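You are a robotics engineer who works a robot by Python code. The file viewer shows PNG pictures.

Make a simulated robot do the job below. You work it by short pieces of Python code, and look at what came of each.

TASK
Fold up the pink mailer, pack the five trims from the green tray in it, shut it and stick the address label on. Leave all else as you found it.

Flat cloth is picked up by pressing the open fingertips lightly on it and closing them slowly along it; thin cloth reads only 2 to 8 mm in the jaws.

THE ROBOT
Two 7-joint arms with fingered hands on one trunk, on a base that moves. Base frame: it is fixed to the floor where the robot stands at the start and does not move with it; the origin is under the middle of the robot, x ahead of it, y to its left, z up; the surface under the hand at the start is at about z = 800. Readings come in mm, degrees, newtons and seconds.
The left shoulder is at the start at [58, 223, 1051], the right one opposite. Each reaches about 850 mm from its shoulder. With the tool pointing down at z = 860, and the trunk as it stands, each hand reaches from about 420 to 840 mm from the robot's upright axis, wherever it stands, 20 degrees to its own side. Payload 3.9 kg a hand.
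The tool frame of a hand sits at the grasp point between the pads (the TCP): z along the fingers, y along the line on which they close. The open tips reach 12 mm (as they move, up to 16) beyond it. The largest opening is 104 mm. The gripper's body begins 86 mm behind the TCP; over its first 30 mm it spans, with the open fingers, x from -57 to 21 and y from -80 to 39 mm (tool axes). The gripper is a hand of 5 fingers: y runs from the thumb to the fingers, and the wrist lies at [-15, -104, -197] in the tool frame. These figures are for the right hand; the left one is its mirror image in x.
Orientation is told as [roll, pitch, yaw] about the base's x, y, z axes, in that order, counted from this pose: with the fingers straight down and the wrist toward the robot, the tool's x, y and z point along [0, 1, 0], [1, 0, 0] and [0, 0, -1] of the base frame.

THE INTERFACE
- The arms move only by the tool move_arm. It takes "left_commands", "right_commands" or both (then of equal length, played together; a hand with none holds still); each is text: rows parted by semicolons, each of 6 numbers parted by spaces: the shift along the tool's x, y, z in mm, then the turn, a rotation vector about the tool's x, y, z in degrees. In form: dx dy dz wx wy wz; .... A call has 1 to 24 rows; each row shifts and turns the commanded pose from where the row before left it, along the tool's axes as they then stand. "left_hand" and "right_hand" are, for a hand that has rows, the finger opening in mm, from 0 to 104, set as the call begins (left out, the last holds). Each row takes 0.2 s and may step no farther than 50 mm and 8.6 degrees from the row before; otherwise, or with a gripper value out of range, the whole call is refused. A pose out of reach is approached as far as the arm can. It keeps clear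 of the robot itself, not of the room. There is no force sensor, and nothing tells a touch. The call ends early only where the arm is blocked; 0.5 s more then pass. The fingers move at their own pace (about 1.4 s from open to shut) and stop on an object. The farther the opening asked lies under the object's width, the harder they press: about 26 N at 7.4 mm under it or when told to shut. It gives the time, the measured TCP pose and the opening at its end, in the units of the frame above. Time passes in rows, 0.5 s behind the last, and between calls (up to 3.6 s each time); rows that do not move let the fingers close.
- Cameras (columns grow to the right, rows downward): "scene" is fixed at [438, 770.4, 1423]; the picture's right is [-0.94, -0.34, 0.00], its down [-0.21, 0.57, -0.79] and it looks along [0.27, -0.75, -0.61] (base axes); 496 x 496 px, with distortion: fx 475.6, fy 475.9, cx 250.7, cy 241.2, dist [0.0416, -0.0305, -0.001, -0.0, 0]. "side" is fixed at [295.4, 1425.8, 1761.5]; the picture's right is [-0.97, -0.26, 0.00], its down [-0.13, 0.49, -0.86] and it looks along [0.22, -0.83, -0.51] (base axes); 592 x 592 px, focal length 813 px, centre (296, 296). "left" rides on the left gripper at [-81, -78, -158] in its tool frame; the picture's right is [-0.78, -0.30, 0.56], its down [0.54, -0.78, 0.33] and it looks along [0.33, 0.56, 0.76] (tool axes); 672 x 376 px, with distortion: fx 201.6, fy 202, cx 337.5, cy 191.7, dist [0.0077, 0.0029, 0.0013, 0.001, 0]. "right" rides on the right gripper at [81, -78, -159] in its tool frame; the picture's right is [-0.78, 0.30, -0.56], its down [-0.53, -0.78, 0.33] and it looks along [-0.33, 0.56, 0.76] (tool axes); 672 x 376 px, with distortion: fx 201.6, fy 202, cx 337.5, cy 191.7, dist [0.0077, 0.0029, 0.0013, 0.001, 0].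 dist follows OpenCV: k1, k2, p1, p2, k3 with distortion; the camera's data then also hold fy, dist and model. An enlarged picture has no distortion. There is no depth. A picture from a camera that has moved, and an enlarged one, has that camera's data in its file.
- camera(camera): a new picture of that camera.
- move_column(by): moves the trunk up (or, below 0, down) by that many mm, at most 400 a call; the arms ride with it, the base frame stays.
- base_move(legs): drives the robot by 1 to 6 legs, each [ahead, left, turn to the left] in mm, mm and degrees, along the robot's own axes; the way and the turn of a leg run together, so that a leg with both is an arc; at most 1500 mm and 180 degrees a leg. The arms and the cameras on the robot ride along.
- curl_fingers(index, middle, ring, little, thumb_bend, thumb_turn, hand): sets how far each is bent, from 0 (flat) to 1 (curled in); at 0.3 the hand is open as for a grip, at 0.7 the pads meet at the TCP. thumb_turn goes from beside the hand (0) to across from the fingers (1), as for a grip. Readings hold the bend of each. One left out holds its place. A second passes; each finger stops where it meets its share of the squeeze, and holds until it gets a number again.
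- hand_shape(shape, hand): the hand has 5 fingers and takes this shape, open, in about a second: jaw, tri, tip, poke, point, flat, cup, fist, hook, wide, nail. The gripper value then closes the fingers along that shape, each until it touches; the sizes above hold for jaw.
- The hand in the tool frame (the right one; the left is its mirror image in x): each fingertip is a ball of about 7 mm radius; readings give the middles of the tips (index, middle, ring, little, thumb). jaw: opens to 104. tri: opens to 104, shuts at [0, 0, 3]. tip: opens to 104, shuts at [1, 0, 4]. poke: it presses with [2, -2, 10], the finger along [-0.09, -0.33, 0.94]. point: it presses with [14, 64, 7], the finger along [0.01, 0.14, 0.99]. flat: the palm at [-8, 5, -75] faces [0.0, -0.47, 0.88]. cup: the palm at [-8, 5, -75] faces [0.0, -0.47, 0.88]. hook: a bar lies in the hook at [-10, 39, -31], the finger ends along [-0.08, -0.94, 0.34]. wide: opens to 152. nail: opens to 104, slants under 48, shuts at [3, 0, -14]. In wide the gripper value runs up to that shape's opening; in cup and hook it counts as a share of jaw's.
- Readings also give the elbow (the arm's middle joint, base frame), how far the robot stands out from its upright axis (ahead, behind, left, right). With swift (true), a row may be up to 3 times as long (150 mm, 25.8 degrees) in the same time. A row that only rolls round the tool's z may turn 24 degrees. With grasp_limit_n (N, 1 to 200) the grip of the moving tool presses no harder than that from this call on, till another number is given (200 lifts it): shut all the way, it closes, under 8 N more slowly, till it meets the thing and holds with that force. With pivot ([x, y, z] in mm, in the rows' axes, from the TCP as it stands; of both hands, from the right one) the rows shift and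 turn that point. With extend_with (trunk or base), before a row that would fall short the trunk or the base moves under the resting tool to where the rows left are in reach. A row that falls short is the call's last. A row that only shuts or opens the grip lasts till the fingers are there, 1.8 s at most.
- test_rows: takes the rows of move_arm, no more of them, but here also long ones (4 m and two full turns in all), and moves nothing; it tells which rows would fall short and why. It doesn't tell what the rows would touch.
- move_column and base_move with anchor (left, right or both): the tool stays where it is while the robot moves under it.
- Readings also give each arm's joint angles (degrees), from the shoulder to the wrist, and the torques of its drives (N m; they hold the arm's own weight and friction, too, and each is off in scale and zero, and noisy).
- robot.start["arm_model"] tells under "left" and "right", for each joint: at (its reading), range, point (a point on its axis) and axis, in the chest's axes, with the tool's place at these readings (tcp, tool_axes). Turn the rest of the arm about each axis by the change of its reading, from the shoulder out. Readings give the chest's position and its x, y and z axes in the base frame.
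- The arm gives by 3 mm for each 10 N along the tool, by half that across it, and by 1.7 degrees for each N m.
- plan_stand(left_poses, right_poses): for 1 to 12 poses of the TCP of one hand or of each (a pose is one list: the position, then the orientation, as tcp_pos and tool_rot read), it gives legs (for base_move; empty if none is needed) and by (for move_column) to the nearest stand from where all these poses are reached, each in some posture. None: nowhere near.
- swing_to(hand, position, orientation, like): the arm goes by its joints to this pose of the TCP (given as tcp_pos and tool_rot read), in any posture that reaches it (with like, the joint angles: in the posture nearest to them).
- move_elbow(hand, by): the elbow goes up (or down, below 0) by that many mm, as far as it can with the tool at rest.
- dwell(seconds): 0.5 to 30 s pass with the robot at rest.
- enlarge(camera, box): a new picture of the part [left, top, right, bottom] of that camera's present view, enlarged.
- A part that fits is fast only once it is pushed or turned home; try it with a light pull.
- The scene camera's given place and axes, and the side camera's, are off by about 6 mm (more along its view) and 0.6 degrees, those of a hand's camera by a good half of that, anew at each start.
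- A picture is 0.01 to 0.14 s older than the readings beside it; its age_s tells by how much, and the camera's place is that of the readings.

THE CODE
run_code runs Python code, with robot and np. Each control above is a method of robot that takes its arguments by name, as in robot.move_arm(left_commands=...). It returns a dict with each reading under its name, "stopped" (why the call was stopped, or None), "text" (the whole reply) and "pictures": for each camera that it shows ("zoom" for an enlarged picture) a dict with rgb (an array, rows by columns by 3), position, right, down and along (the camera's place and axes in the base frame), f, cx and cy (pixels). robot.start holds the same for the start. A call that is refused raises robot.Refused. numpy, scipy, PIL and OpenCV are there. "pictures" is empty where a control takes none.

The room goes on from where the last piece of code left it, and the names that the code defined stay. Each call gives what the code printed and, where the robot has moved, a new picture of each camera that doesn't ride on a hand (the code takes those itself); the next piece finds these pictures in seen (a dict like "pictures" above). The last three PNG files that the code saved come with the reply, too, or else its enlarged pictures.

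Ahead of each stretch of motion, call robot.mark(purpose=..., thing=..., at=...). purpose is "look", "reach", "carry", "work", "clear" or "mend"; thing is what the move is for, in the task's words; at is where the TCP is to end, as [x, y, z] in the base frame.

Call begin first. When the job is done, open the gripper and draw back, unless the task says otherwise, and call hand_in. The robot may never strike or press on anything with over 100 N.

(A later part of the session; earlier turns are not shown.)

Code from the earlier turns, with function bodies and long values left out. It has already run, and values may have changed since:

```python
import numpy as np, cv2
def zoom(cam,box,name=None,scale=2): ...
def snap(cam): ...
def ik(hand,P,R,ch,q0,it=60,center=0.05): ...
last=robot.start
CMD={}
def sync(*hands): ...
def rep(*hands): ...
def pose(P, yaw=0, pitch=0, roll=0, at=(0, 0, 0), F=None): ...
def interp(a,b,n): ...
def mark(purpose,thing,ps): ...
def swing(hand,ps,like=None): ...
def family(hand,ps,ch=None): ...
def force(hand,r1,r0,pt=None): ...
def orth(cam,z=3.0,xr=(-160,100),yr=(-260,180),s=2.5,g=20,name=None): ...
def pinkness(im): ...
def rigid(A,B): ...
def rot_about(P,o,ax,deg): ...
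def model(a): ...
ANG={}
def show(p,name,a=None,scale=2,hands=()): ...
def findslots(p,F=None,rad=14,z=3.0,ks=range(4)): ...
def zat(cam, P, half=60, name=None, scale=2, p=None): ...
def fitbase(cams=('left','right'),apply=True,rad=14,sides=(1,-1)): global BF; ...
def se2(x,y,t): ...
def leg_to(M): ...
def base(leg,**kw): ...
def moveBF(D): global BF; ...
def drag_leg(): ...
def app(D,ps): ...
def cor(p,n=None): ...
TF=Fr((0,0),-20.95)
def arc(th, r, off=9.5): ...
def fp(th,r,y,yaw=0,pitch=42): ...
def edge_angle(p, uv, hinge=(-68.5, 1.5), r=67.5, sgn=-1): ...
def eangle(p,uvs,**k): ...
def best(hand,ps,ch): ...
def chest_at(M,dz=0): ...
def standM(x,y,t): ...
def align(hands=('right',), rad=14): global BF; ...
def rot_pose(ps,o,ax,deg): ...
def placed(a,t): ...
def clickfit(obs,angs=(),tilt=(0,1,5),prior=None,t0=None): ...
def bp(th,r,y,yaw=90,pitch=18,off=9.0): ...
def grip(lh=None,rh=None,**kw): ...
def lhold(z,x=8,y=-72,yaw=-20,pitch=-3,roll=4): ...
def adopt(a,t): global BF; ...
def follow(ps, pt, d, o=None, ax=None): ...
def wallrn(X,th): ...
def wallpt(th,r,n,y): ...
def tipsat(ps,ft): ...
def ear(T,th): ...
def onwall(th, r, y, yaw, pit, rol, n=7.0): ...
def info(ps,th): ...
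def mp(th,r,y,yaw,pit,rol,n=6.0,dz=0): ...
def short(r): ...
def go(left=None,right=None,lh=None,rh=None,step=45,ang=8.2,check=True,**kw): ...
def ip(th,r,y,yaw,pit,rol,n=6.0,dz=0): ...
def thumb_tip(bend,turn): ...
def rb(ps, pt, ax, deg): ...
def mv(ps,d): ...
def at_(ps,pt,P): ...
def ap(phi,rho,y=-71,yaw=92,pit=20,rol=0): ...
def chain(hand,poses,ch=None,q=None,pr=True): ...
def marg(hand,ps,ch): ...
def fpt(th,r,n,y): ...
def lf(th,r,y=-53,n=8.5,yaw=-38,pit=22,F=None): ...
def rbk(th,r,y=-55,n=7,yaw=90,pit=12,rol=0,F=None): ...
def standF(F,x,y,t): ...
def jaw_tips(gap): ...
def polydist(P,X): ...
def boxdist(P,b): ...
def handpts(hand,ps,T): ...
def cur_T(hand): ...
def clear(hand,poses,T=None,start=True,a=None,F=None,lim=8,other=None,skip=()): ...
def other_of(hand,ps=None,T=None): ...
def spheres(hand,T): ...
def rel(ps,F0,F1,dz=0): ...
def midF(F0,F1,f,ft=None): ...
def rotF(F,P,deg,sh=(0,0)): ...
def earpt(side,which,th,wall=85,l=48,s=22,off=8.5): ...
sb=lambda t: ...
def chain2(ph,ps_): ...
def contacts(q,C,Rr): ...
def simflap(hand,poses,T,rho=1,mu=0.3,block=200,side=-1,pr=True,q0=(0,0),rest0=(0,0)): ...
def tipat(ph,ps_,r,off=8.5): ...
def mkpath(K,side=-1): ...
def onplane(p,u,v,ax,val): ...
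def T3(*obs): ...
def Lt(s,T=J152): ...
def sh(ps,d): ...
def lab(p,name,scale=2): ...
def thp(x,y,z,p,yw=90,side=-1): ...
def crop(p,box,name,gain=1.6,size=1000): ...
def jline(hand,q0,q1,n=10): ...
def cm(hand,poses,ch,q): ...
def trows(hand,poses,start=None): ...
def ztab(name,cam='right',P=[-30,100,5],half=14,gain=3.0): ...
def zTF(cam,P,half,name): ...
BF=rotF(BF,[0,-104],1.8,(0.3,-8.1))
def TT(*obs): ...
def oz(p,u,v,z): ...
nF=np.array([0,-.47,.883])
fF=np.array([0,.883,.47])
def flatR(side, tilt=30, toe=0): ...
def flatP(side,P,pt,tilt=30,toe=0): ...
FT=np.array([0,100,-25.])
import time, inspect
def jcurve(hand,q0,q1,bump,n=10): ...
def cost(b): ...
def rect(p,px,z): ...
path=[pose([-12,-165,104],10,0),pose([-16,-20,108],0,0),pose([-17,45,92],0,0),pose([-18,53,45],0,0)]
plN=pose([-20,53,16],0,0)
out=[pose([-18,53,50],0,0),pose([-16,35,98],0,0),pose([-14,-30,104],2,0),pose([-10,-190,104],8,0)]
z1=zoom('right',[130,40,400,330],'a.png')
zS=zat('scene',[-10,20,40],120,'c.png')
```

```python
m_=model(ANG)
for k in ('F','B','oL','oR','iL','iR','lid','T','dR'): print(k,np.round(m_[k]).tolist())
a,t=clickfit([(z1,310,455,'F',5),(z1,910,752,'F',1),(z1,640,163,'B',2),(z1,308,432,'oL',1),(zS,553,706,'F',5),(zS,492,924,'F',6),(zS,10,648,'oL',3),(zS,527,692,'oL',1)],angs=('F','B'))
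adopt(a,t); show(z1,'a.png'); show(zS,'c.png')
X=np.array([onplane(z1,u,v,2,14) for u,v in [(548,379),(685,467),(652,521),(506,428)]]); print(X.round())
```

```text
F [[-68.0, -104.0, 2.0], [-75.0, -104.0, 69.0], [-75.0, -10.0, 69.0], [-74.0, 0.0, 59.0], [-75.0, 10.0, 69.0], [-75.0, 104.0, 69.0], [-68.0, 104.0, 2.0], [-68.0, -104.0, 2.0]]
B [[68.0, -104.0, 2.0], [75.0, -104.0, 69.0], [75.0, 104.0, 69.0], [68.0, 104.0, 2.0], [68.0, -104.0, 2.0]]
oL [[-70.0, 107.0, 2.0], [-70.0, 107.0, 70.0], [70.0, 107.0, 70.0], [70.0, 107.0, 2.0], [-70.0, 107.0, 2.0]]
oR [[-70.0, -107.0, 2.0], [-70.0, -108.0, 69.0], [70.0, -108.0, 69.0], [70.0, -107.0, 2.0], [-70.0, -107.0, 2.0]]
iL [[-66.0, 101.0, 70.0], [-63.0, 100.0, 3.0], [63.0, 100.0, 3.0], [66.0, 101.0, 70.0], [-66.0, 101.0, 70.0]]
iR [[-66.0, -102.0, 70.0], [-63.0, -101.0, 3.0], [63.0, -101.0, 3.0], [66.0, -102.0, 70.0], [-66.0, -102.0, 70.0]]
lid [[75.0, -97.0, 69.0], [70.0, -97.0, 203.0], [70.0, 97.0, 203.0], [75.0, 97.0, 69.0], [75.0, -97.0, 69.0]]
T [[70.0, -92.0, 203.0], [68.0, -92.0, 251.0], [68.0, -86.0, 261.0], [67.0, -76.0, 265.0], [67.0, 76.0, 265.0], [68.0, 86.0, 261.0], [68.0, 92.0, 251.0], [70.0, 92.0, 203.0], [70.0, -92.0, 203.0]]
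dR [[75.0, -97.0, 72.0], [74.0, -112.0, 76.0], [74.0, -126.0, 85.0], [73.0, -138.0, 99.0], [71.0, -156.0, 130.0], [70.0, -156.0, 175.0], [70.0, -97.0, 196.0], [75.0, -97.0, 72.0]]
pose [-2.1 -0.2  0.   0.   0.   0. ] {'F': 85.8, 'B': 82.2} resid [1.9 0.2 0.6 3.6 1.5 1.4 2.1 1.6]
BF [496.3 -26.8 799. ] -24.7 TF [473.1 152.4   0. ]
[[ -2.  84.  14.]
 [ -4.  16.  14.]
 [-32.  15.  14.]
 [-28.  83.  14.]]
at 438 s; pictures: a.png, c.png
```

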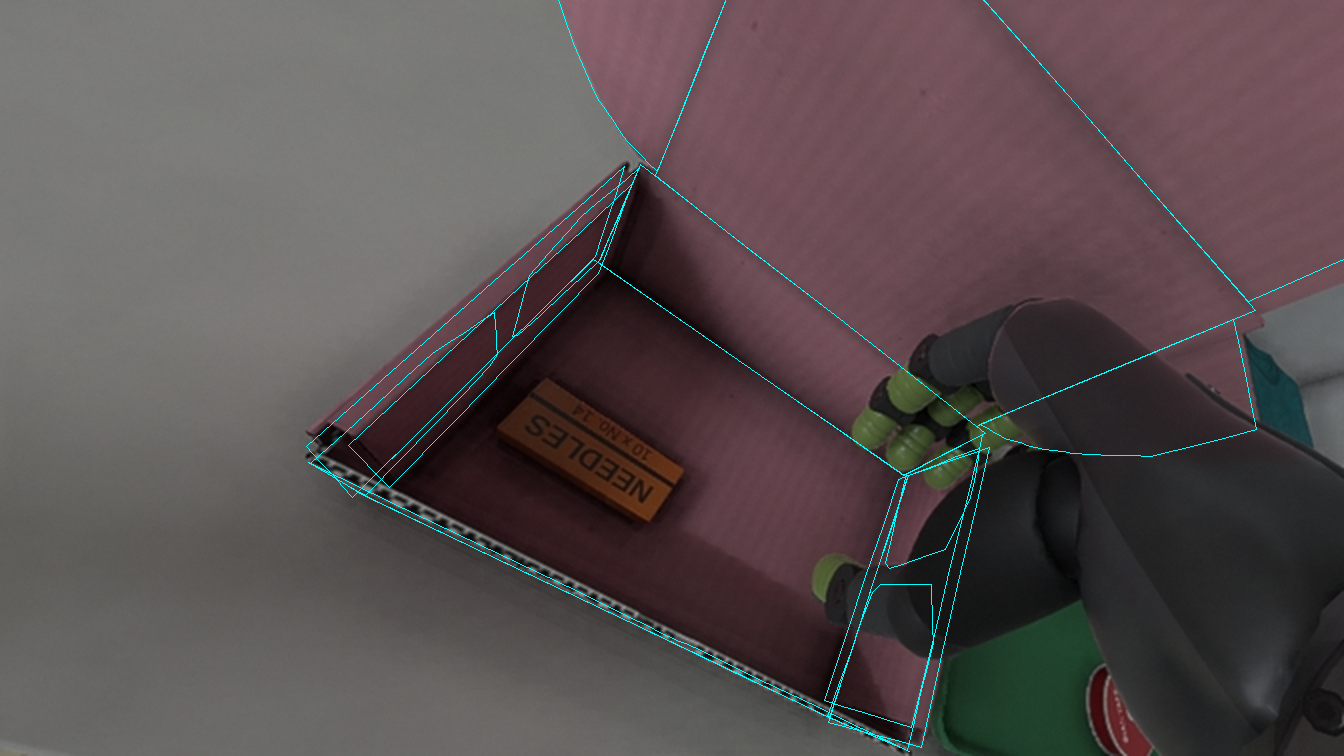

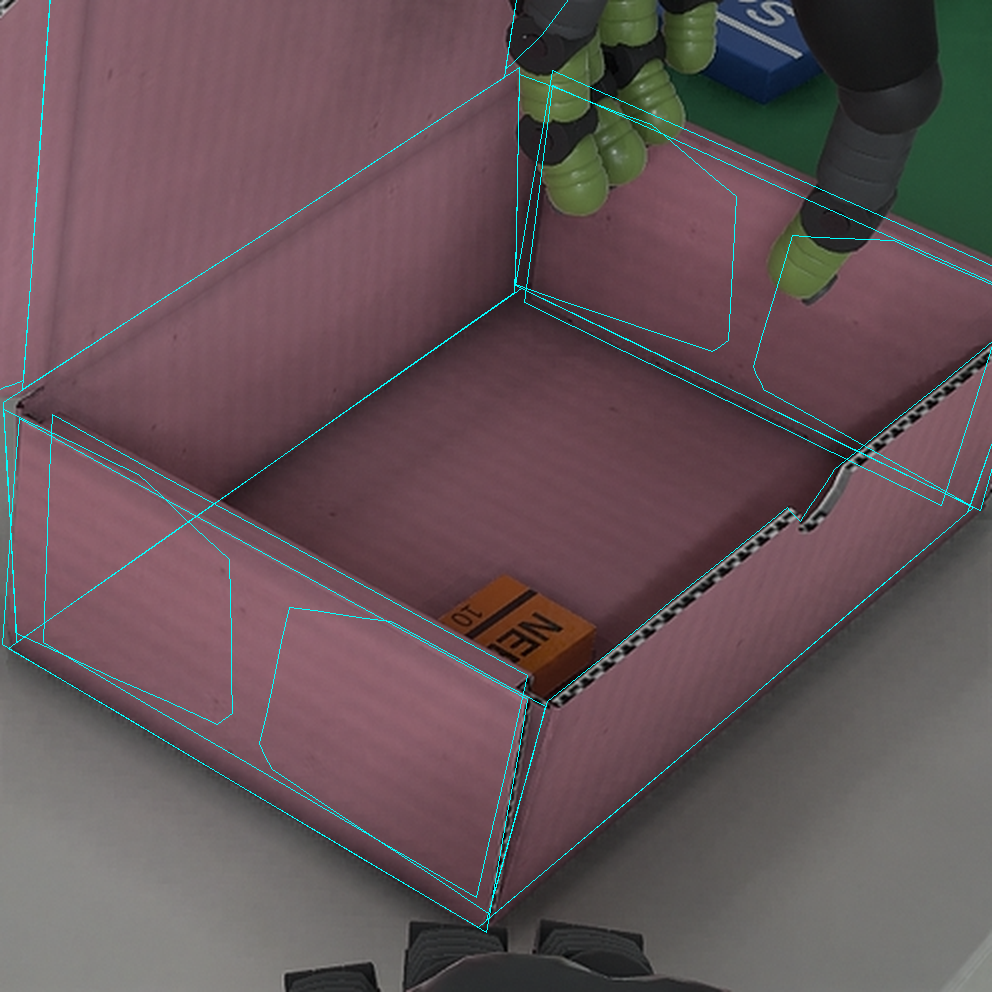

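```python
ANG['B']=84.7; ANG['F']=85
gP=pose([555.6,-182.2,17],6,2,at=(-3,0,0),F=TF); gZ=pose([599,-112,16.5],81,2,at=(-4,0,0),F=TF); gE=pose([616,-37,17],79.5,2,at=(-4,0,0),F=TF); gT=pose([460.7,-164.2,17],10,2,at=(-3,0,0),F=TF)
plP=pose([-28,-38,16],90,0); plZ=pose([19,0,20],0,15); plE=pose([8,-30,28],0,2); plT=pose([0,45,28],0,0)
sA=[75,33,-66,79,54,-66,28]; sB=[78,22,-54,45,90,-79,-60]
def mg1(hand,ps,ch,seeds,it=50):
    b=(-999,None)
    for s in seeds:
        q,e,mg,_=ik(hand,*ps,ch,s,it=it,center=0.04)
        if mg-5*e>b[0]: b=(mg-5*e,q)
        if b[0]>20: break
    return b
L_={'gP':(gP,sA),'gZ':(gZ,sB),'gE':(gE,sB),'gEup':(sh(gE,[0,0,80]),sB),'plP':(plP,sB),'plZ':(plZ,sA),'plT':(sh(plT,[0,0,90]),sA),'tk0':(pose([66,0,245],0,20),sA),'tk1':(pose([30,0,193],0,85),sA),'cor':(pose([-30,0,140],0,-5),sA),'cor2':(pose([-45,0,60],0,40),sA),'lab':(pose([760,-15,75],0,55,F=TF),sA)}
print(list(L_))
for st in ((-70,60,0),(-50,90,0),(-50,60,0),(-50,60,-5),(-35,70,-4),(-20,60,0),(-20,90,-4),(-20,120,-4)):
  for dz in (0,-60,-120):
    ch=chest_at(standF(TF,*st),dz)
    print(st,dz,[round(mg1('right',p,ch,[s,sB,sA])[0]) for p,s in L_.values()])
print(FT,fF,nF)
```

```text
['gP', 'gZ', 'gE', 'gEup', 'plP', 'plZ', 'plT', 'tk0', 'tk1', 'cor', 'cor2', 'lab']
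(-70, 60, 0) 0 [55, -31, -94, -48, 36, 23, 16, 23, 21, 24, 20, 20]
(-70, 60, 0) -60 [49, 11, -54, -49, 37, 24, 15, 22, 21, 24, 18, 25]
(-70, 60, 0) -120 [44, 15, -45, -78, 37, 24, 14, 20, 21, 23, 12, 28]
(-50, 90, 0) 0 [55, 25, 15, 26, 43, 25, 22, 25, 26, 27, 23, 27]
(-50, 90, 0) -60 [50, 30, 25, 26, 43, 21, 22, 26, 26, 27, 21, 32]
(-50, 90, 0) -120 [45, 26, 26, 17, 41, 21, 21, 26, 25, 26, 14, 35]
(-50, 60, 0) 0 [54, 29, 15, 26, 38, 24, 16, 24, 22, 25, 19, 25]
(-50, 60, 0) -60 [48, 32, 25, 26, 39, 22, 16, 23, 21, 24, 16, 29]
(-50, 60, 0) -120 [43, 28, 26, 17, 39, 21, 16, 22, 21, 24, 10, 32]
(-50, 60, -5) 0 [54, -25, -92, -46, 32, 18, 10, 18, 17, 19, 16, 15]
(-50, 60, -5) -60 [49, 13, -53, -47, 32, 19, 10, 17, 17, 19, 14, 20]
(-50, 60, -5) -120 [44, 16, -44, -76, 32, 19, 9, 16, 17, 18, 11, 24]
(-35, 70, -4) 0 [54, 28, 14, 26, 36, 21, 14, 22, 20, 22, 18, 22]
(-35, 70, -4) -60 [48, 31, 25, 25, 37, 22, 14, 21, 20, 22, 15, 26]
(-35, 70, -4) -120 [44, 28, 26, 16, 36, 22, 13, 20, 19, 22, 10, 29]
(-20, 60, 0) 0 [46, 37, 39, 37, 41, 20, 17, 23, 22, 25, 18, 30]
(-20, 60, 0) -60 [44, 34, 38, 33, 42, 17, 17, 24, 21, 25, 14, 33]
(-20, 60, 0) -120 [42, 31, 34, 29, 42, 19, 17, 24, 20, 25, 11, 36]
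(-20, 90, -4) 0 [51, 35, 32, 34, 40, 23, 18, 25, 24, 26, 20, 27]
(-20, 90, -4) -60 [48, 31, 35, 30, 41, 20, 18, 25, 23, 26, 17, 31]
(-20, 90, -4) -120 [44, 28, 32, 26, 41, 21, 18, 24, 22, 26, 12, 33]
(-20, 120, -4) 0 [52, 33, 30, 33, 44, 23, 23, 25, 28, 28, 25, 29]
(-20, 120, -4) -60 [50, 29, 34, 29, 44, 20, 23, 26, 28, 28, 21, 34]
(-20, 120, -4) -120 [45, 26, 30, 24, 41, 21, 23, 27, 26, 27, 13, 37]
[  0. 100. -25.] [0.  0.9 0.5] [ 0.  -0.5  0.9]
at 438 s; pictures: none, as the robot has not moved
```

```python
def flatR2(side,tilt=40,toe=10):
    # fingers ahead and tilted down; the tips lean inward by toe (about the axis across the fingers)
    t=np.radians(tilt); f0=np.array([np.cos(t),0,-np.sin(t)]); n0=np.array([0,-side,0.]); c,s=np.cos(np.radians(toe)),np.sin(np.radians(toe))
    f=c*f0+s*n0; n=c*n0-s*f0
    A=np.c_[np.cross(fF,nF),fF,nF]; B=np.c_[np.cross(f,n),f,n]
    u,_,vt=np.linalg.svd(B@np.linalg.inv(A)); return u@vt
def flatP2(side,P,pt=None,tilt=40,toe=10):
    R=BF.R@flatR2(side,tilt,toe); pt=np.array([12*side,105,-20.]) if pt is None else np.array(pt,float); return BF.w(P)-R@pt,R
SD=[[75,33,-66,79,54,-66,28],[50,30,-45,110,0,-60,90],[30,20,-30,110,-20,-60,100],[40,40,-40,120,20,-70,120],[60,50,-60,110,-100,60,-90],[20,60,-30,110,90,-40,-30]]
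for st in ((-50,110,0),(-35,120,-2),(-20,130,-3),(-80,150,-4)):
  for dz in (0,60):
    ch=chest_at(standF(TF,*st),dz); print(st,dz)
    for hd,side in (('right',-1),('left',1)):
        o=[]
        for P,tl in (([100,side*162,140],35),([45,side*95,150],40),([-20,side*95,105],55)):
            b=mg1(hd,flatP2(side,P,tilt=tl),ch,SD,it=40); o.append((round(b[0]),b[1].round().astype(int).tolist()))
        print('  ',hd,*o)
    print('  ',[round(mg1('right',p,ch,[s,sB,sA])[0]) for p,s in L_.values()])
```

```text
(-50, 110, 0) 0
   right (26, [44, 33, -29, 118, 45, -67, 123]) (20, [47, 21, -32, 124, 37, -83, 133]) (17, [48, 24, -35, 127, 47, -90, 146])
   left (36, [49, 52, -34, 108, 75, -51, 105]) (23, [50, 46, -33, 121, 64, -63, 123]) (20, [41, 37, -20, 124, 67, -85, 127])
   [56, 22, 13, 25, 45, 25, 25, 25, 29, 27, 26, 29]
(-50, 110, 0) 60
   right (29, [35, 31, -28, 115, 41, -60, 118]) (21, [36, 19, -31, 123, 31, -76, 127]) (18, [36, 22, -33, 126, 39, -85, 138])
   left (38, [42, 51, -35, 106, 74, -44, 100]) (25, [40, 45, -32, 119, 60, -58, 119]) (21, [41, 50, -36, 123, 67, -64, 127])
   [60, -25, -60, 19, 44, 31, 25, 24, 29, 27, 28, 26]
(-35, 120, -2) 0
   right (25, [44, 33, -29, 119, 46, -67, 123]) (18, [47, 21, -33, 126, 38, -83, 134]) (15, [48, 24, -36, 129, 48, -90, 146])
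   left (31, [46, 56, -32, 113, 73, -49, 110]) (18, [38, 32, -14, 126, 57, -81, 117]) (15, [38, 39, -18, 129, 66, -86, 130])
   [54, 28, 24, 31, 46, 24, 25, 25, 30, 28, 26, 29]
(-35, 120, -2) 60
   right (27, [35, 32, -29, 117, 42, -60, 118]) (19, [36, 20, -32, 125, 32, -76, 127]) (16, [36, 22, -34, 128, 40, -85, 138])
   left (33, [38, 55, -33, 111, 70, -42, 105]) (20, [27, 29, -12, 124, 52, -75, 110]) (16, [26, 34, -14, 128, 59, -83, 121])
   [59, 3, -31, 27, 44, 31, 25, 24, 29, 27, 29, 26]
(-20, 130, -3) 0
   right (22, [43, 35, -29, 122, 48, -67, 124]) (15, [46, 22, -33, 129, 39, -84, 134]) (12, [47, 26, -36, 132, 49, -90, 147])
   left (26, [43, 58, -30, 118, 70, -49, 114]) (14, [36, 32, -13, 130, 55, -83, 120]) (11, [37, 39, -17, 133, 65, -87, 133])
   [52, 32, 33, 32, 47, 23, 26, 24, 31, 28, 27, 31]
(-20, 130, -3) 60
   right (25, [34, 33, -29, 119, 43, -60, 118]) (17, [34, 21, -32, 127, 33, -77, 127]) (13, [35, 24, -34, 131, 41, -85, 138])
   left (28, [34, 57, -31, 116, 67, -42, 110]) (16, [25, 29, -11, 128, 50, -77, 112]) (12, [24, 33, -13, 132, 57, -84, 124])
   [57, 23, 20, 35, 46, 29, 25, 23, 30, 27, 30, 28]
(-80, 150, -4) 0
   right (37, [51, 34, -34, 107, 54, -60, 116]) (28, [52, 24, -34, 116, 45, -75, 128]) (25, [53, 28, -38, 119, 55, -82, 140])
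   left (38, [50, 49, -33, 106, 69, -52, 109]) (26, [50, 41, -32, 118, 59, -67, 125]) (23, [52, 46, -36, 121, 68, -73, 135])
   [60, -226, -238, -192, 42, 33, 26, 30, 31, 29, 31, -64]
(-80, 150, -4) 60
   right (39, [43, 33, -34, 105, 51, -54, 111]) (30, [42, 23, -34, 114, 40, -69, 123]) (26, [42, 26, -36, 118, 48, -78, 134])
   left (40, [42, 48, -34, 104, 67, -46, 104]) (27, [41, 40, -31, 117, 54, -61, 121]) (24, [41, 44, -34, 120, 62, -68, 130])
   [62, -292, -308, -222, 40, 31, 25, 31, 30, 30, 32, -355]
at 438 s; pictures: none, as the robot has not moved
```

```python
M=standF(TF,-35,118,-1.5)
hv=pose([515,-165,90],6,2,F=TF)
path=[pose([-8,-185,104],8,0),hv]
clear('right',path,T=72,lim=25)
chain('left',[CMD['left']],ch=chest_at(M)); chain('right',[hv,gP],ch=chest_at(M))
mark('reach','pins (trim)',gP)
ok=go(right=path,rh=74,step=50)
if ok:
    D=base(leg_to(M),anchor='both'); print(last['stopped'],last['robot x, y, heading'],TF.l(np.r_[last['robot x, y, heading'][:2],799]))
rep(); z1=zoom('right',[200,100,420,330],'a.png')
```

```text
r 0 [  -8. -185.  104.] {'lid': (11, 'middle'), 'dR': (9, 'middle'), 'iR': (22, 'middle'), 'eBR': (24, 'index'), 'oR': (22, 'middle'), 'eFR': (25, 'thumb')}
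  r 1 [  63. -314.   90.] {'dR': (22, 'index')}
l tcp [-193.  286.  125.] wrist [-282.  464.  227.] elb [-563.  472.  339.] [ 77. 108. -93. 115. -10.  50.  77.] e 0.0 mg 29
r tcp [  63. -314.   90.] wrist [ -44. -348.  283.] elb [-270. -543.  230.] [ 67.  56. -59. 104.  54. -69.  37.] e 0.0 mg 40
r tcp [ 104. -326.   17.] wrist [  -3. -359.  210.] elb [-258. -523.  203.] [ 63.  50. -61.  90.  51. -58.  32.] e 0.0 mg 54
None [14.2, 123.8, -22.5] [-31.  120.7   0. ]
left t 444.8 box [-195.8  289.9  124.6] ypr [-59.6  35.3   0.2] err [-2.3  4.4 -0.4] 0.4 gap 26.2 bend [0.61, 0.6, 0.6, 0.6, 0.6, 1.0]
   tips [-191.4  270.8  133.2] [-176.8  279.5  133.3] [-162.8  289.8  137. ] [-153.3  301.3  147.4] [-203.6  302.7  110.1] 
   q [  90.4  109.1 -102.8  115.2  -16.2   52.    82.3] elb [-573.9  470.1  316.9]
right t 444.8 box [  64.6 -308.    90.3] ypr [10.  2.  0.] err [2.1 6.1 0.3] 0.2 gap 75.2 bend [0.41, 0.42, 0.42, 0.42, 0.41, 0.99]
   tips [ 106.8 -295.1   88. ] [ 110.4 -311.5   87.8] [ 113.5 -327.8   90.8] [ 117.3 -342.7  105.9] [  19.8 -316.    85.7] 
   q [ 65.1  54.5 -54.8 104.1  53.3 -71.   36. ] elb [-265.4 -538.2  217.8]
at 445 s; pictures: scene, side, a.png
```

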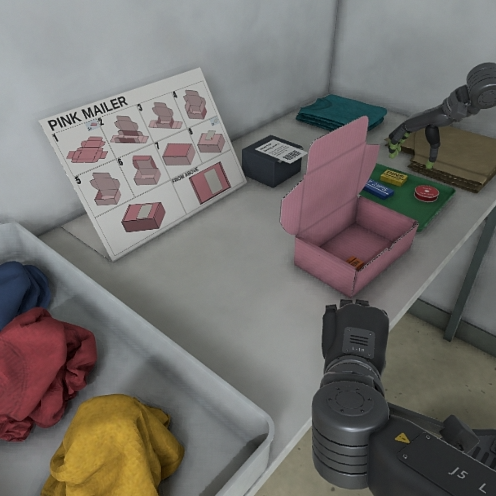

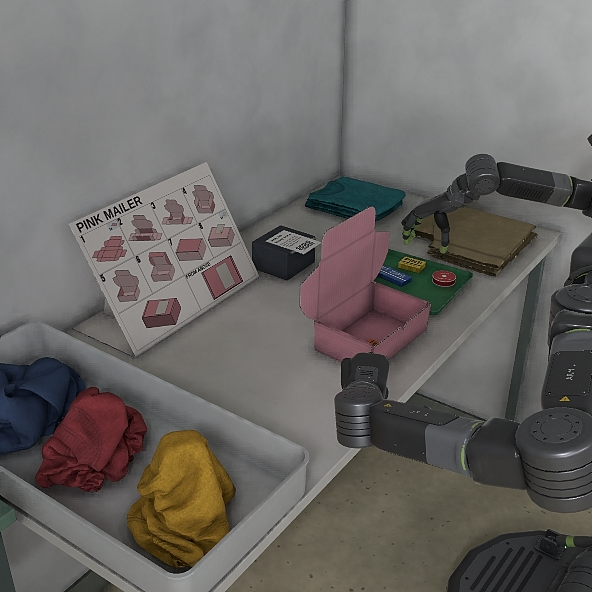

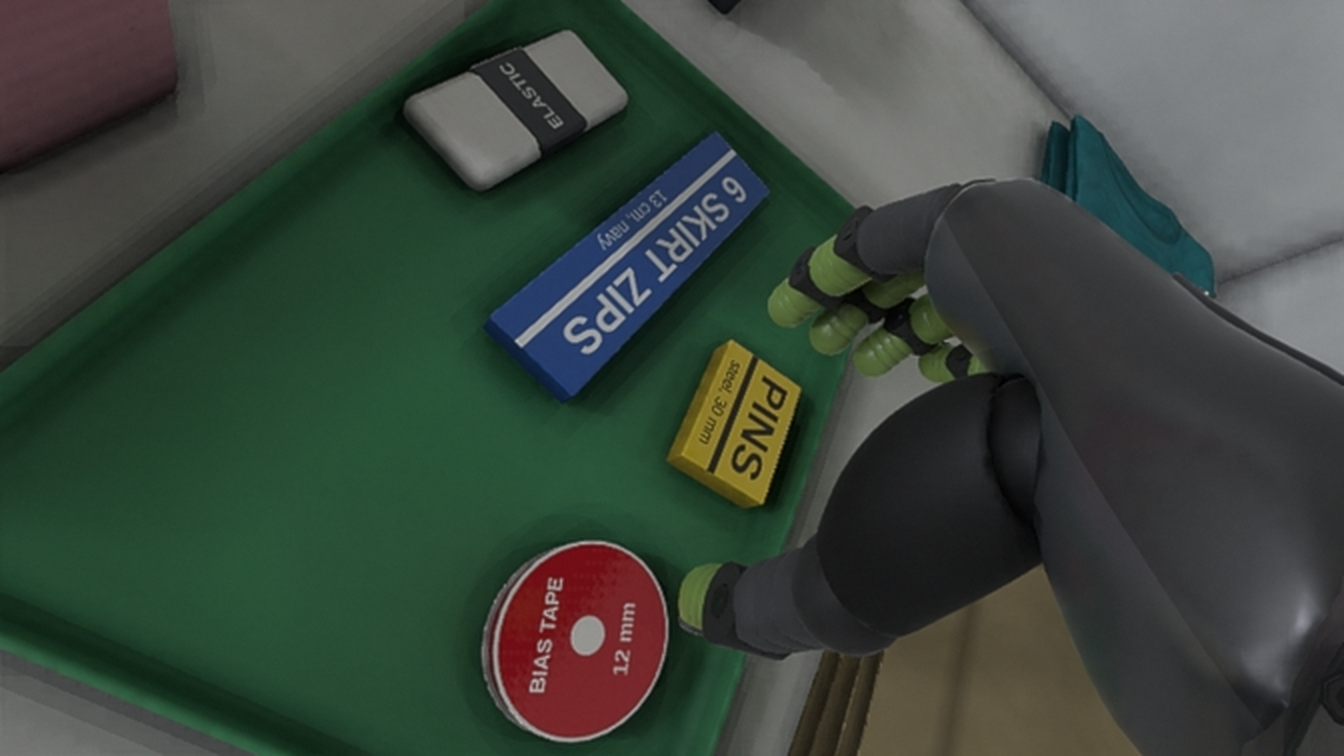

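```python
sync('left','right')
cP=rect(z1,[(682,455),(732,340),(802,390),(764,502)],18.4)
cZ=rect(z1,[(497,312),(716,131),(770,190),(579,389)],16.7)
cE=rect(z1,[(408,97),(575,25),(631,96),(487,183)],18)
print(oz(z1,588,635,19))
print('tray right wall',[oz(z1,u,v,18) for u,v in ((735,660),(800,490),(845,375))],'foot',[oz(z1,u,v,5) for u,v in ((705,690),(775,510))])
```

```text
[ 557.6 -181.9   18.4] len 54.4 dir 3.8 wid 39.3 dir -85.4
[ 601.5 -111.4   16.7] len 145.5 dir -8.9 wid 38.6 dir -98.5
[617.2 -37.5  18. ] len 86.3 dir -10.7 wid 39.5 dir -103.7
[ 462.  -163.8   19. ]
tray right wall [array([ 478.6, -216.1,   18. ]), array([ 546.2, -216.7,   18. ]), array([ 608.3, -217.7,   18. ])] foot [array([ 468.2, -216.7,    5. ]), array([ 538.9, -216.5,    5. ])]
at 445 s; pictures: none, as the robot has not moved
```

```python
gP=pose([557.3,-181.9,16.8],4.2,1,at=(-4,0,0),F=TF)
mark('reach','pins (trim)',gP)
go(right=[sh(gP,[-3,2,30]),gP],step=[40,15]); rep('right')
z0=zoom('right',[270,170,400,300],'b.png')
grip(rh=0,grasp_limit_n=12); rep('right')
plP=pose([-35,-35,16.3],90,0)
mark('carry','pins (trim)',plP)
go(right=[sh(gP,[0,0,18]),pose([540,-165,70],14,1,F=TF)],step=[12,40]); rep('right')
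z1=zoom('right',[270,170,400,300],'a.png'); zS=zTF('scene',[545,-170,50],70,'c.png')
```

```text
right t 446.1 box [ 104.9 -324.    16.2] ypr [7.9 0.9 0.1] err [-0.4  0.2 -0.6] 0.1 gap 75.3 bend [0.41, 0.42, 0.42, 0.42, 0.41, 0.99]
   tips [ 147.5 -312.7   13.1] [ 150.5 -329.2   12.8] [ 153.  -345.6   15.8] [ 156.6 -360.6   30.9] [  59.8 -330.4   12.5] 
   q [ 60.6  49.1 -56.7  90.4  49.1 -62.   31.9] elb [-257.6 -513.8  191.6]
right t 447.9 box [ 104.  -323.8   15.6] ypr [7.8 0.8 0.1] err [-1.3  0.4 -1.2] 0.3 gap 48.7 bend [0.53, 0.53, 0.56, 0.57, 0.51, 1.0]
   tips [ 132.  -313.7   11.5] [ 134.7 -330.5   11.4] [ 133.9 -348.6   16. ] [ 135.1 -362.2   27.3] [  67.4 -329.5   12. ] 
   q [ 60.7  49.1 -56.7  90.4  49.2 -62.1  31.9] elb [-257.6 -513.8  191.6]
right t 449.9 box [  87.9 -311.6   68.3] ypr [17.8  1.  -0. ] err [ 0.5  0.9 -1.7] 0.1 gap 47.1 bend [0.52, 0.52, 0.55, 0.58, 0.52, 1.0]
   tips [ 114.9 -296.2   64.3] [ 119.6 -312.6   64.4] [ 121.7 -330.9   68.9] [ 124.2 -343.5   80.9] [  53.5 -323.1   65. ] 
   q [ 64.4  51.8 -54.5  95.   58.8 -65.5  21.5] elb [-258.  -522.8  212.1]
at 450 s; pictures: scene, side, b.png, a.png, c.png
```

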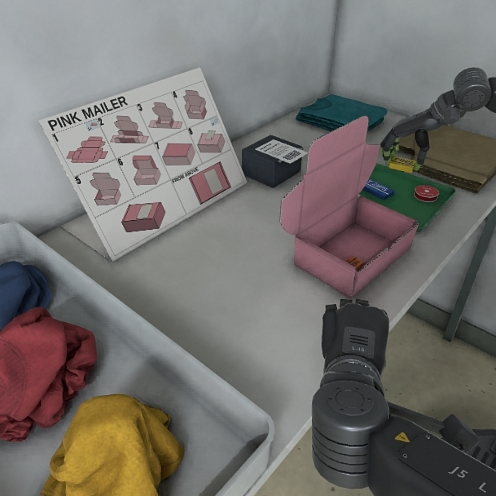

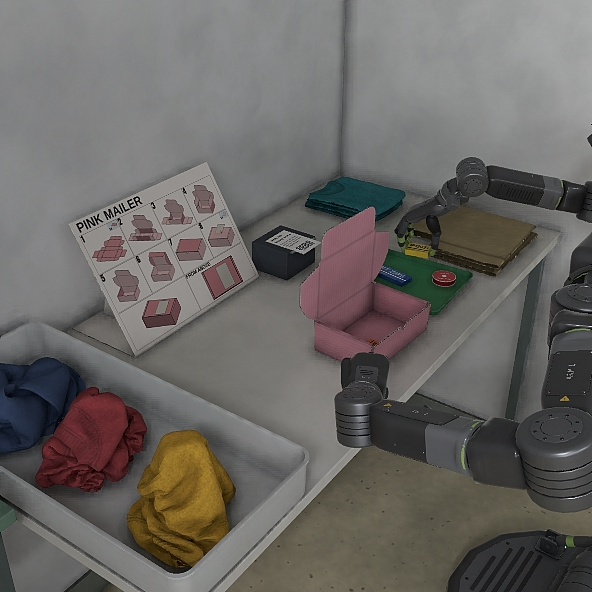

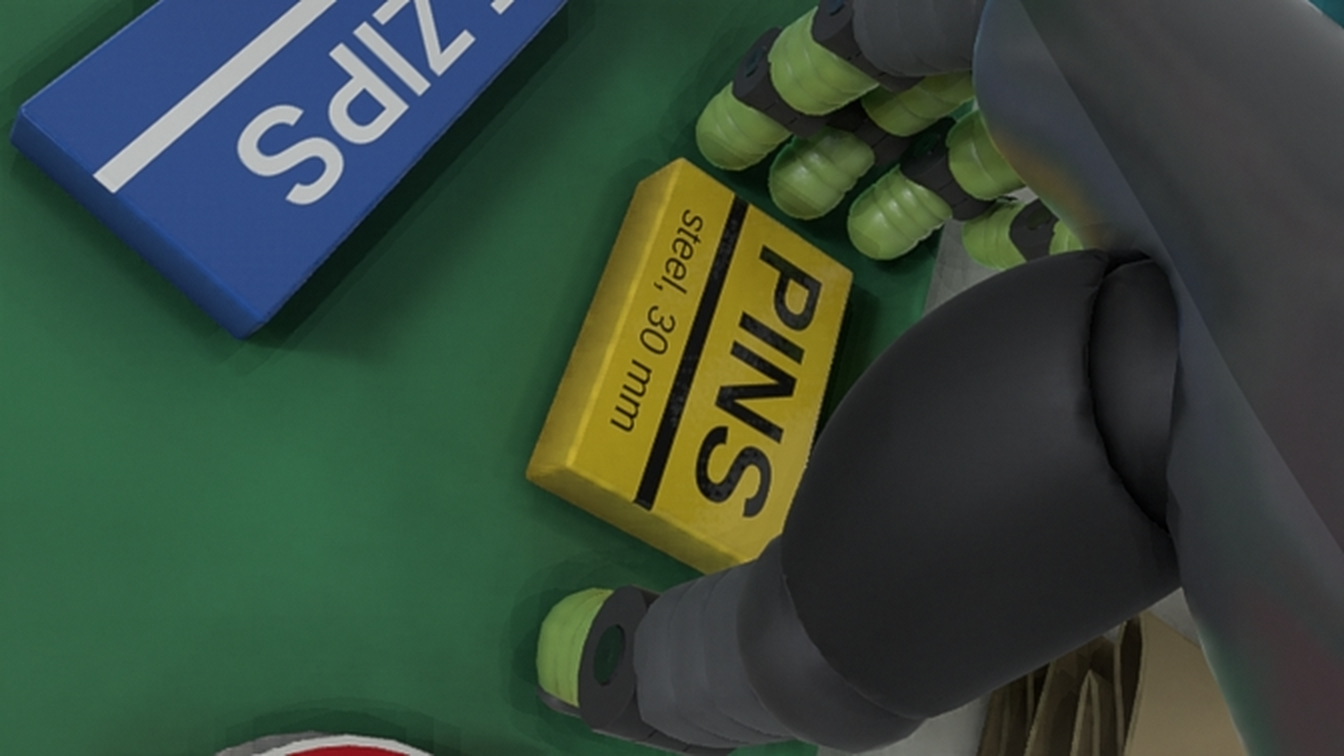

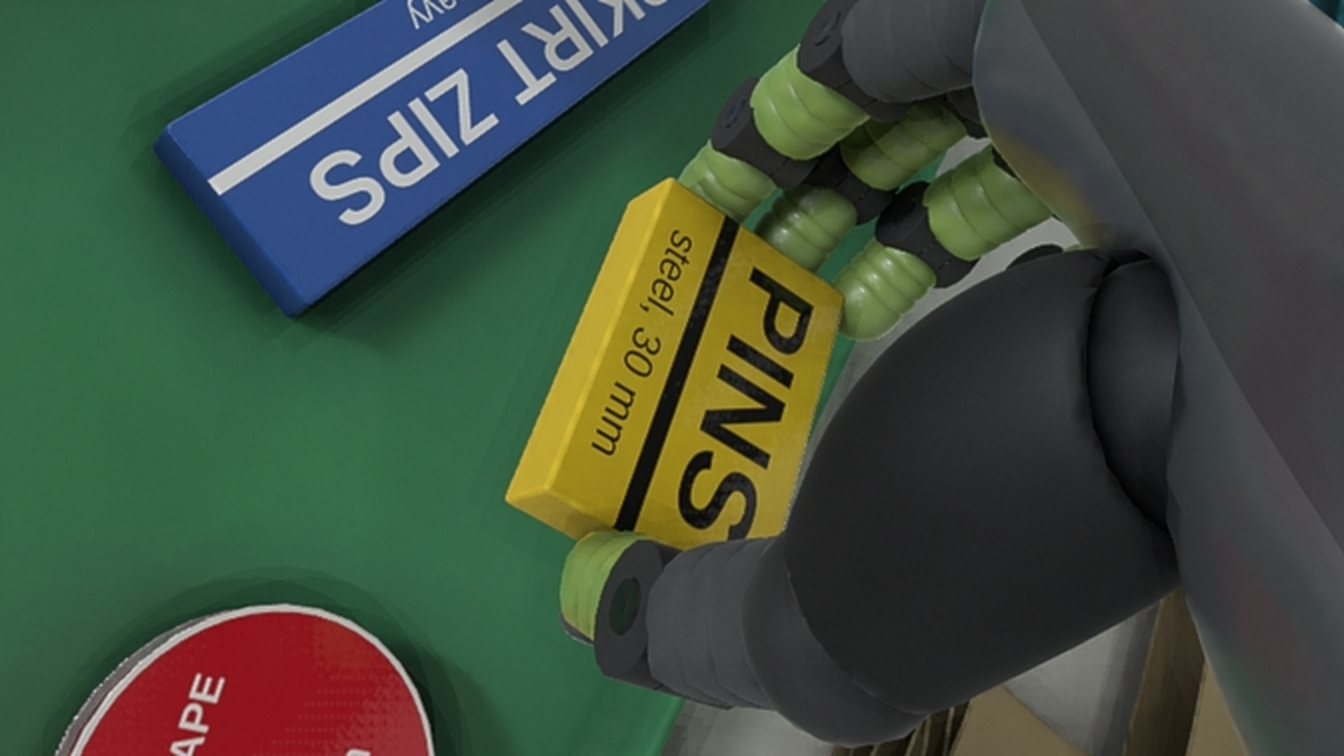

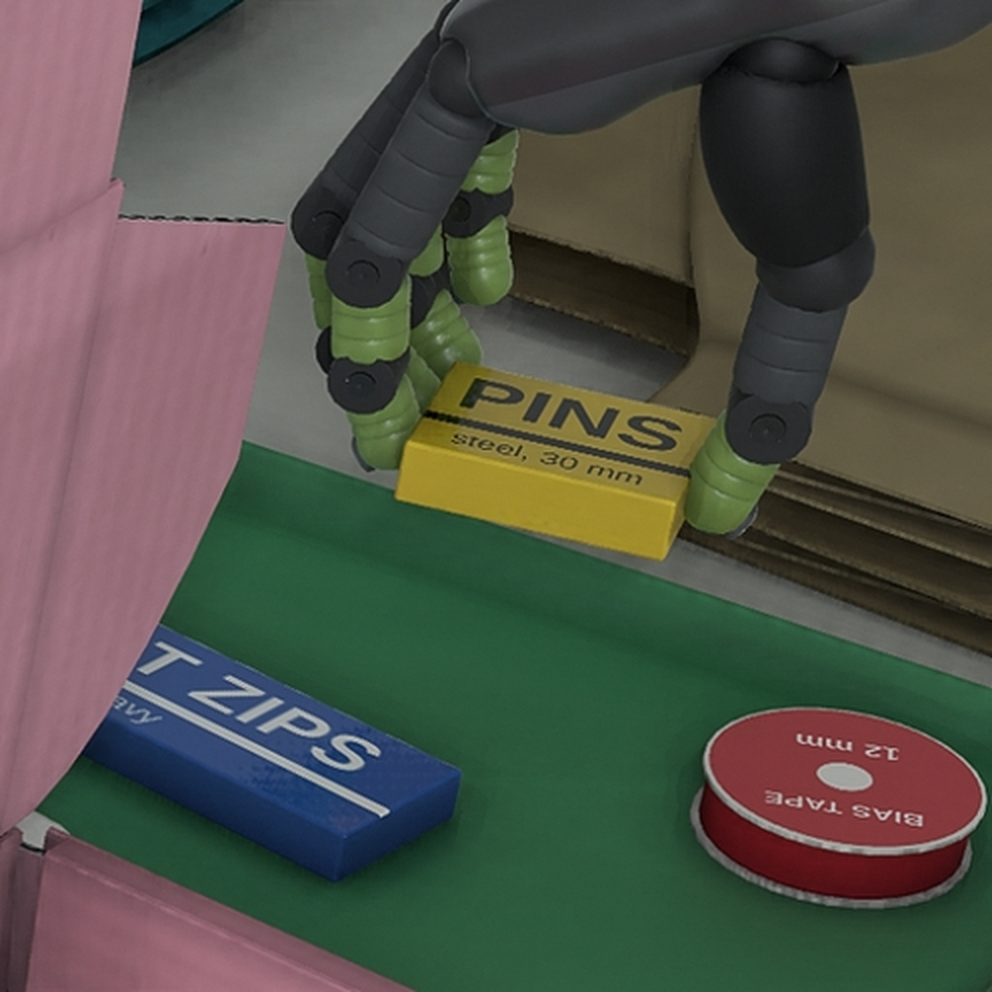

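```python
plP=pose([-33,-35,15.5],90,0)
path=[pose([5,-225,104],50,0),pose([-25,-110,106],80,0),pose([-32,-38,96],90,0),pose([-33,-35,42],90,0)]
clear('right',path+[plP],T=[50,50,50,50,64],lim=20,skip=('table','base')); chain('right',path+[plP])
mark('carry','pins (trim)',plP)
ok=go(right=path,step=[45,45,40,30]); rep('right')
z1=zoom('right',[150,70,440,330],'a.png'); show(z1,'a.png'); zS=zat('scene',[-10,0,40],120,'c.png')
```

```text
r 0 [   5. -225.  104.] {}
  r 1 [ -25. -110.  106.] {'dR': (11, 'little')}
  r 2 [-32. -38.  96.] {'oR': (20, 'thumb'), 'iR': (19, 'thumb')}
  r 3 [-33. -35.  42.] {'iR': (18, 'thumb')}
  r 4 [-33. -35.  16.] {'eFR': (15, 'thumb'), 'oR': (19, 'thumb'), 'iR': (12, 'thumb'), 'F': (20, 'index')}
r tcp [   5. -225.  104.] wrist [ -50. -314.  301.] elb [-254. -528.  231.] [ 69.  53. -58. 107.  78. -67.   0.] e 0.0 mg 37
r tcp [ -25. -110.  106.] wrist [ -28. -215.  303.] elb [-193. -459.  230.] [ 75.  37. -65. 100.  89. -70. -21.] e 0.0 mg 44
r tcp [-32. -38.  96.] wrist [ -17. -142.  293.] elb [-163. -400.  229.] [ 78.  26. -69.  93.  91. -70. -27.] e 0.0 mg 45
r tcp [-33. -35.  42.] wrist [ -18. -139.  239.] elb [-172. -398.  200.] [ 72.  25. -71.  91.  87. -66. -30.] e 0.0 mg 48
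r tcp [-33. -35.  16.] wrist [ -18. -139.  212.] elb [-177. -396.  185.] [ 69.  25. -71.  90.  85. -64. -32.] e 0.0 mg 48
right t 453.4 box [-32.7 -35.   41.5] ypr [90.  -0.   0.1] err [ 0.3  0.  -0.5] 0.1 gap 46.9 bend [0.52, 0.52, 0.55, 0.58, 0.53, 1.0]
   tips [-39.1  -4.7  37. ] [-22.   -5.2  37.1] [-4.6 -8.8 40.7] [  8.8 -10.   53.6] [-31.8 -71.1  38.4] 
   q [ 67.9  23.9 -64.4  91.6  82.7 -70.5 -29.8] elb [-176.3 -391.3  179.1]
at 453 s; pictures: scene, side, a.png, c.png
```

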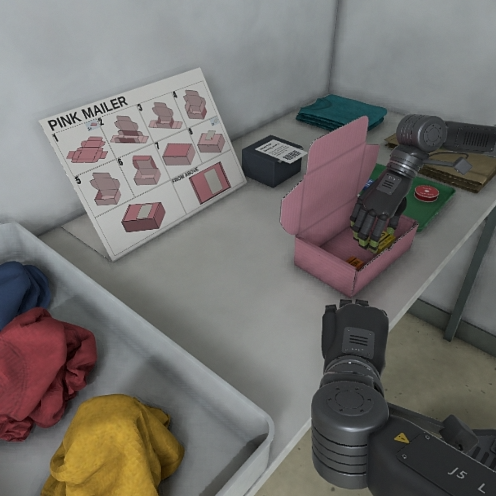

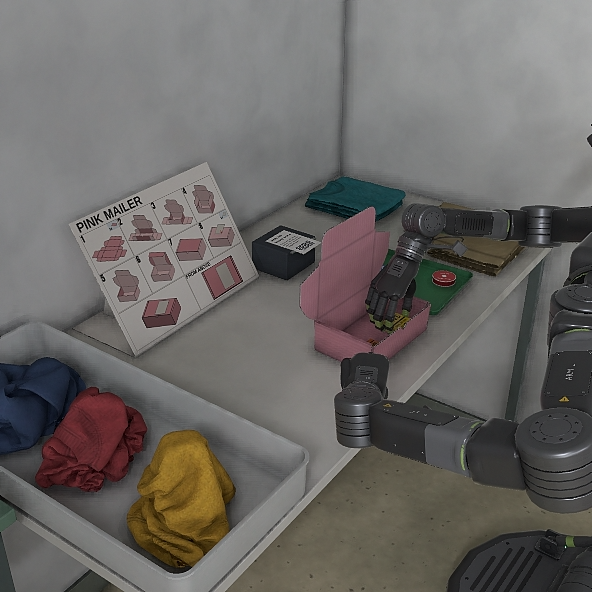

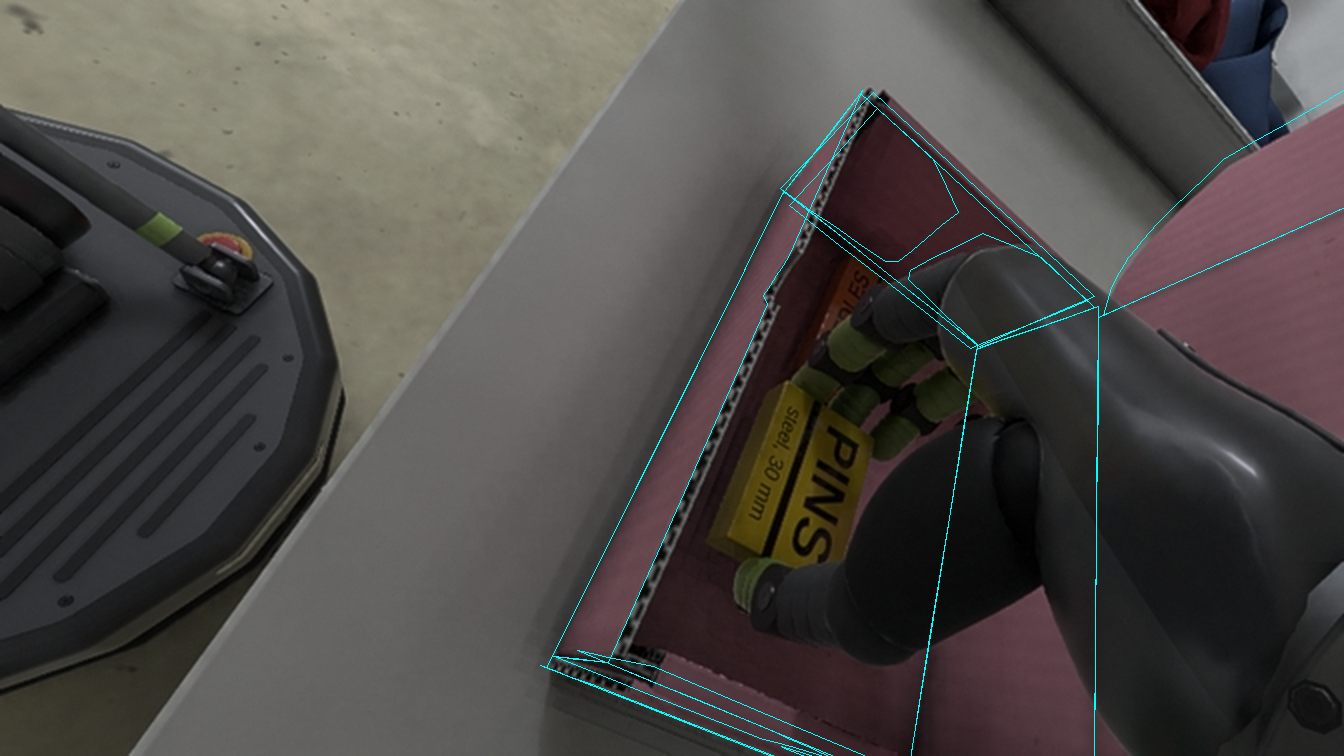

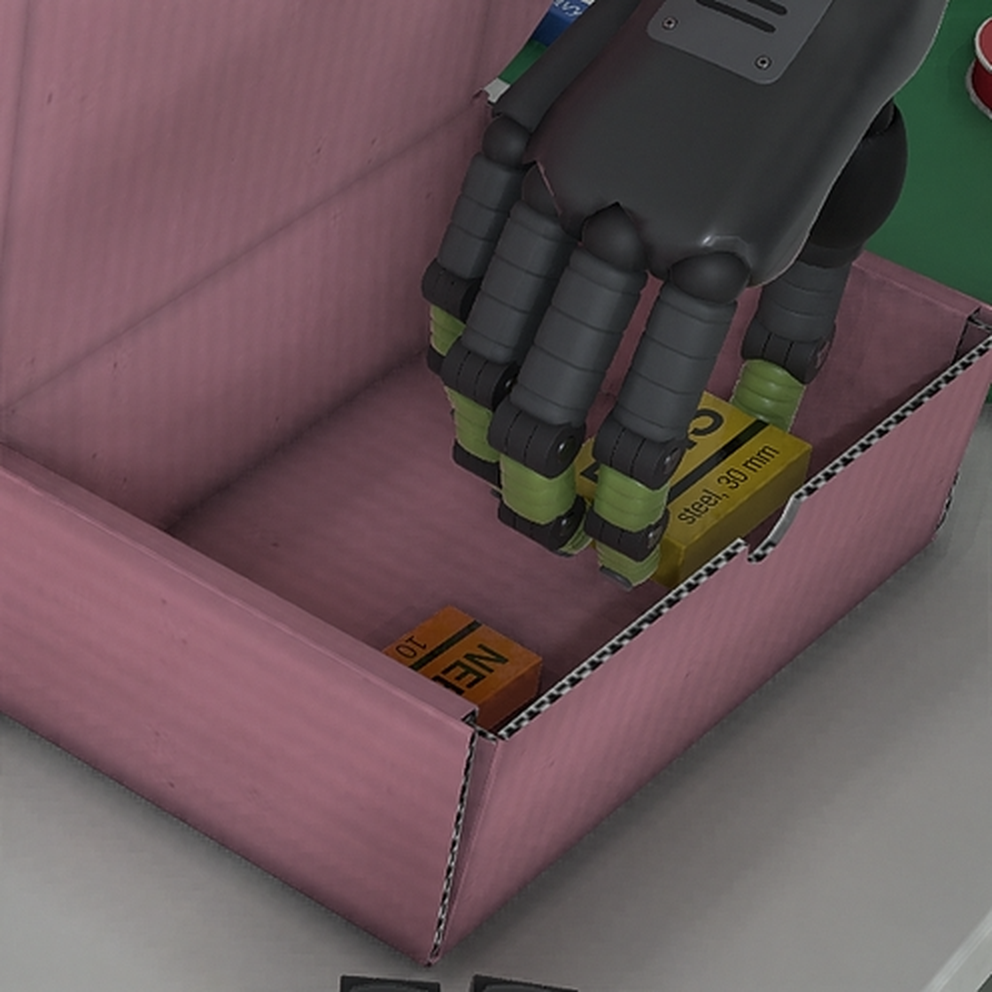

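```python
plP=pose([-30,-39,15.5],90,0)
go(right=[plP],step=14); rep('right')
grip(rh=62)
gZ=pose([601,-111.6,16.5],81.2,2,at=(-4,0,0),F=TF)
path=[pose([-30,-39,45],90,0),pose([-29,-45,98],90,0),pose([-22,-150,102],88,0),pose([5,-240,92],86,1),sh(gZ,[-15,-2,50]),sh(gZ,[0,0,26])]
clear('right',path,T=62,lim=20,skip=('table','base'))
mark('clear','pins (trim)',path[1])
go(right=path[:2],step=[18,45]); z0=zoom('right',[150,70,440,330],'b.png')
mark('reach','skirt zips (trim)',gZ)
go(right=path[2:],step=48); rep('right')
z1=zoom('right',[200,100,440,360],'a.png'); zS=zat('scene',[-10,0,40],120,'c.png')
```

```text
right t 454.1 box [-31.2 -39.2  16.2] ypr [90.   0.1  0. ] err [-1.2 -0.2  0.7] 0.1 gap 47.1 bend [0.53, 0.53, 0.55, 0.58, 0.53, 1.0]
   tips [-36.7 -10.2  12.2] [-20.5  -9.4  11.9] [ -3.1 -13.   15.4] [ 10.3 -14.3  28.4] [-30.3 -75.3  13. ] 
   q [ 65.5  24.1 -64.9  89.9  81.9 -68.6 -32.5] elb [-184.4 -394.9  168.1]
  r 0 [-30. -39.  45.] {'eFR': (12, 'thumb'), 'oR': (16, 'thumb'), 'iR': (9, 'thumb')}
  r 1 [-29. -45.  98.] {'eFR': (13, 'thumb'), 'oR': (17, 'thumb'), 'iR': (11, 'thumb')}
  r 2 [ -22. -150.  102.] {'iR': (17, 'thumb'), 'oR': (18, 'thumb')}
  r 3 [   5. -240.   92.] {}
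  r 4 [ 126. -257.   66.] {}
  r 5 [ 141. -255.   42.] {'tray': (11, 'thumb')}
right t 460.0 box [ 141.  -257.2   41.7] ypr [85.   1.9 -0. ] err [ 0.1 -2.3 -0.8] 0.1 gap 60.3 bend [0.46, 0.46, 0.46, 0.47, 0.47, 0.99]
   tips [ 138.4 -218.9   38.8] [ 154.6 -219.9   39.3] [ 171.2 -221.7   43.5] [ 186.9 -221.1   55.2] [ 137.7 -295.6   37.6] 
   q [ 78.4  23.8 -54.1  34.8  95.7 -84.2 -78.6] elb [-155.4 -392.2  229.6]
at 460 s; pictures: scene, side, b.png, a.png, c.png
```

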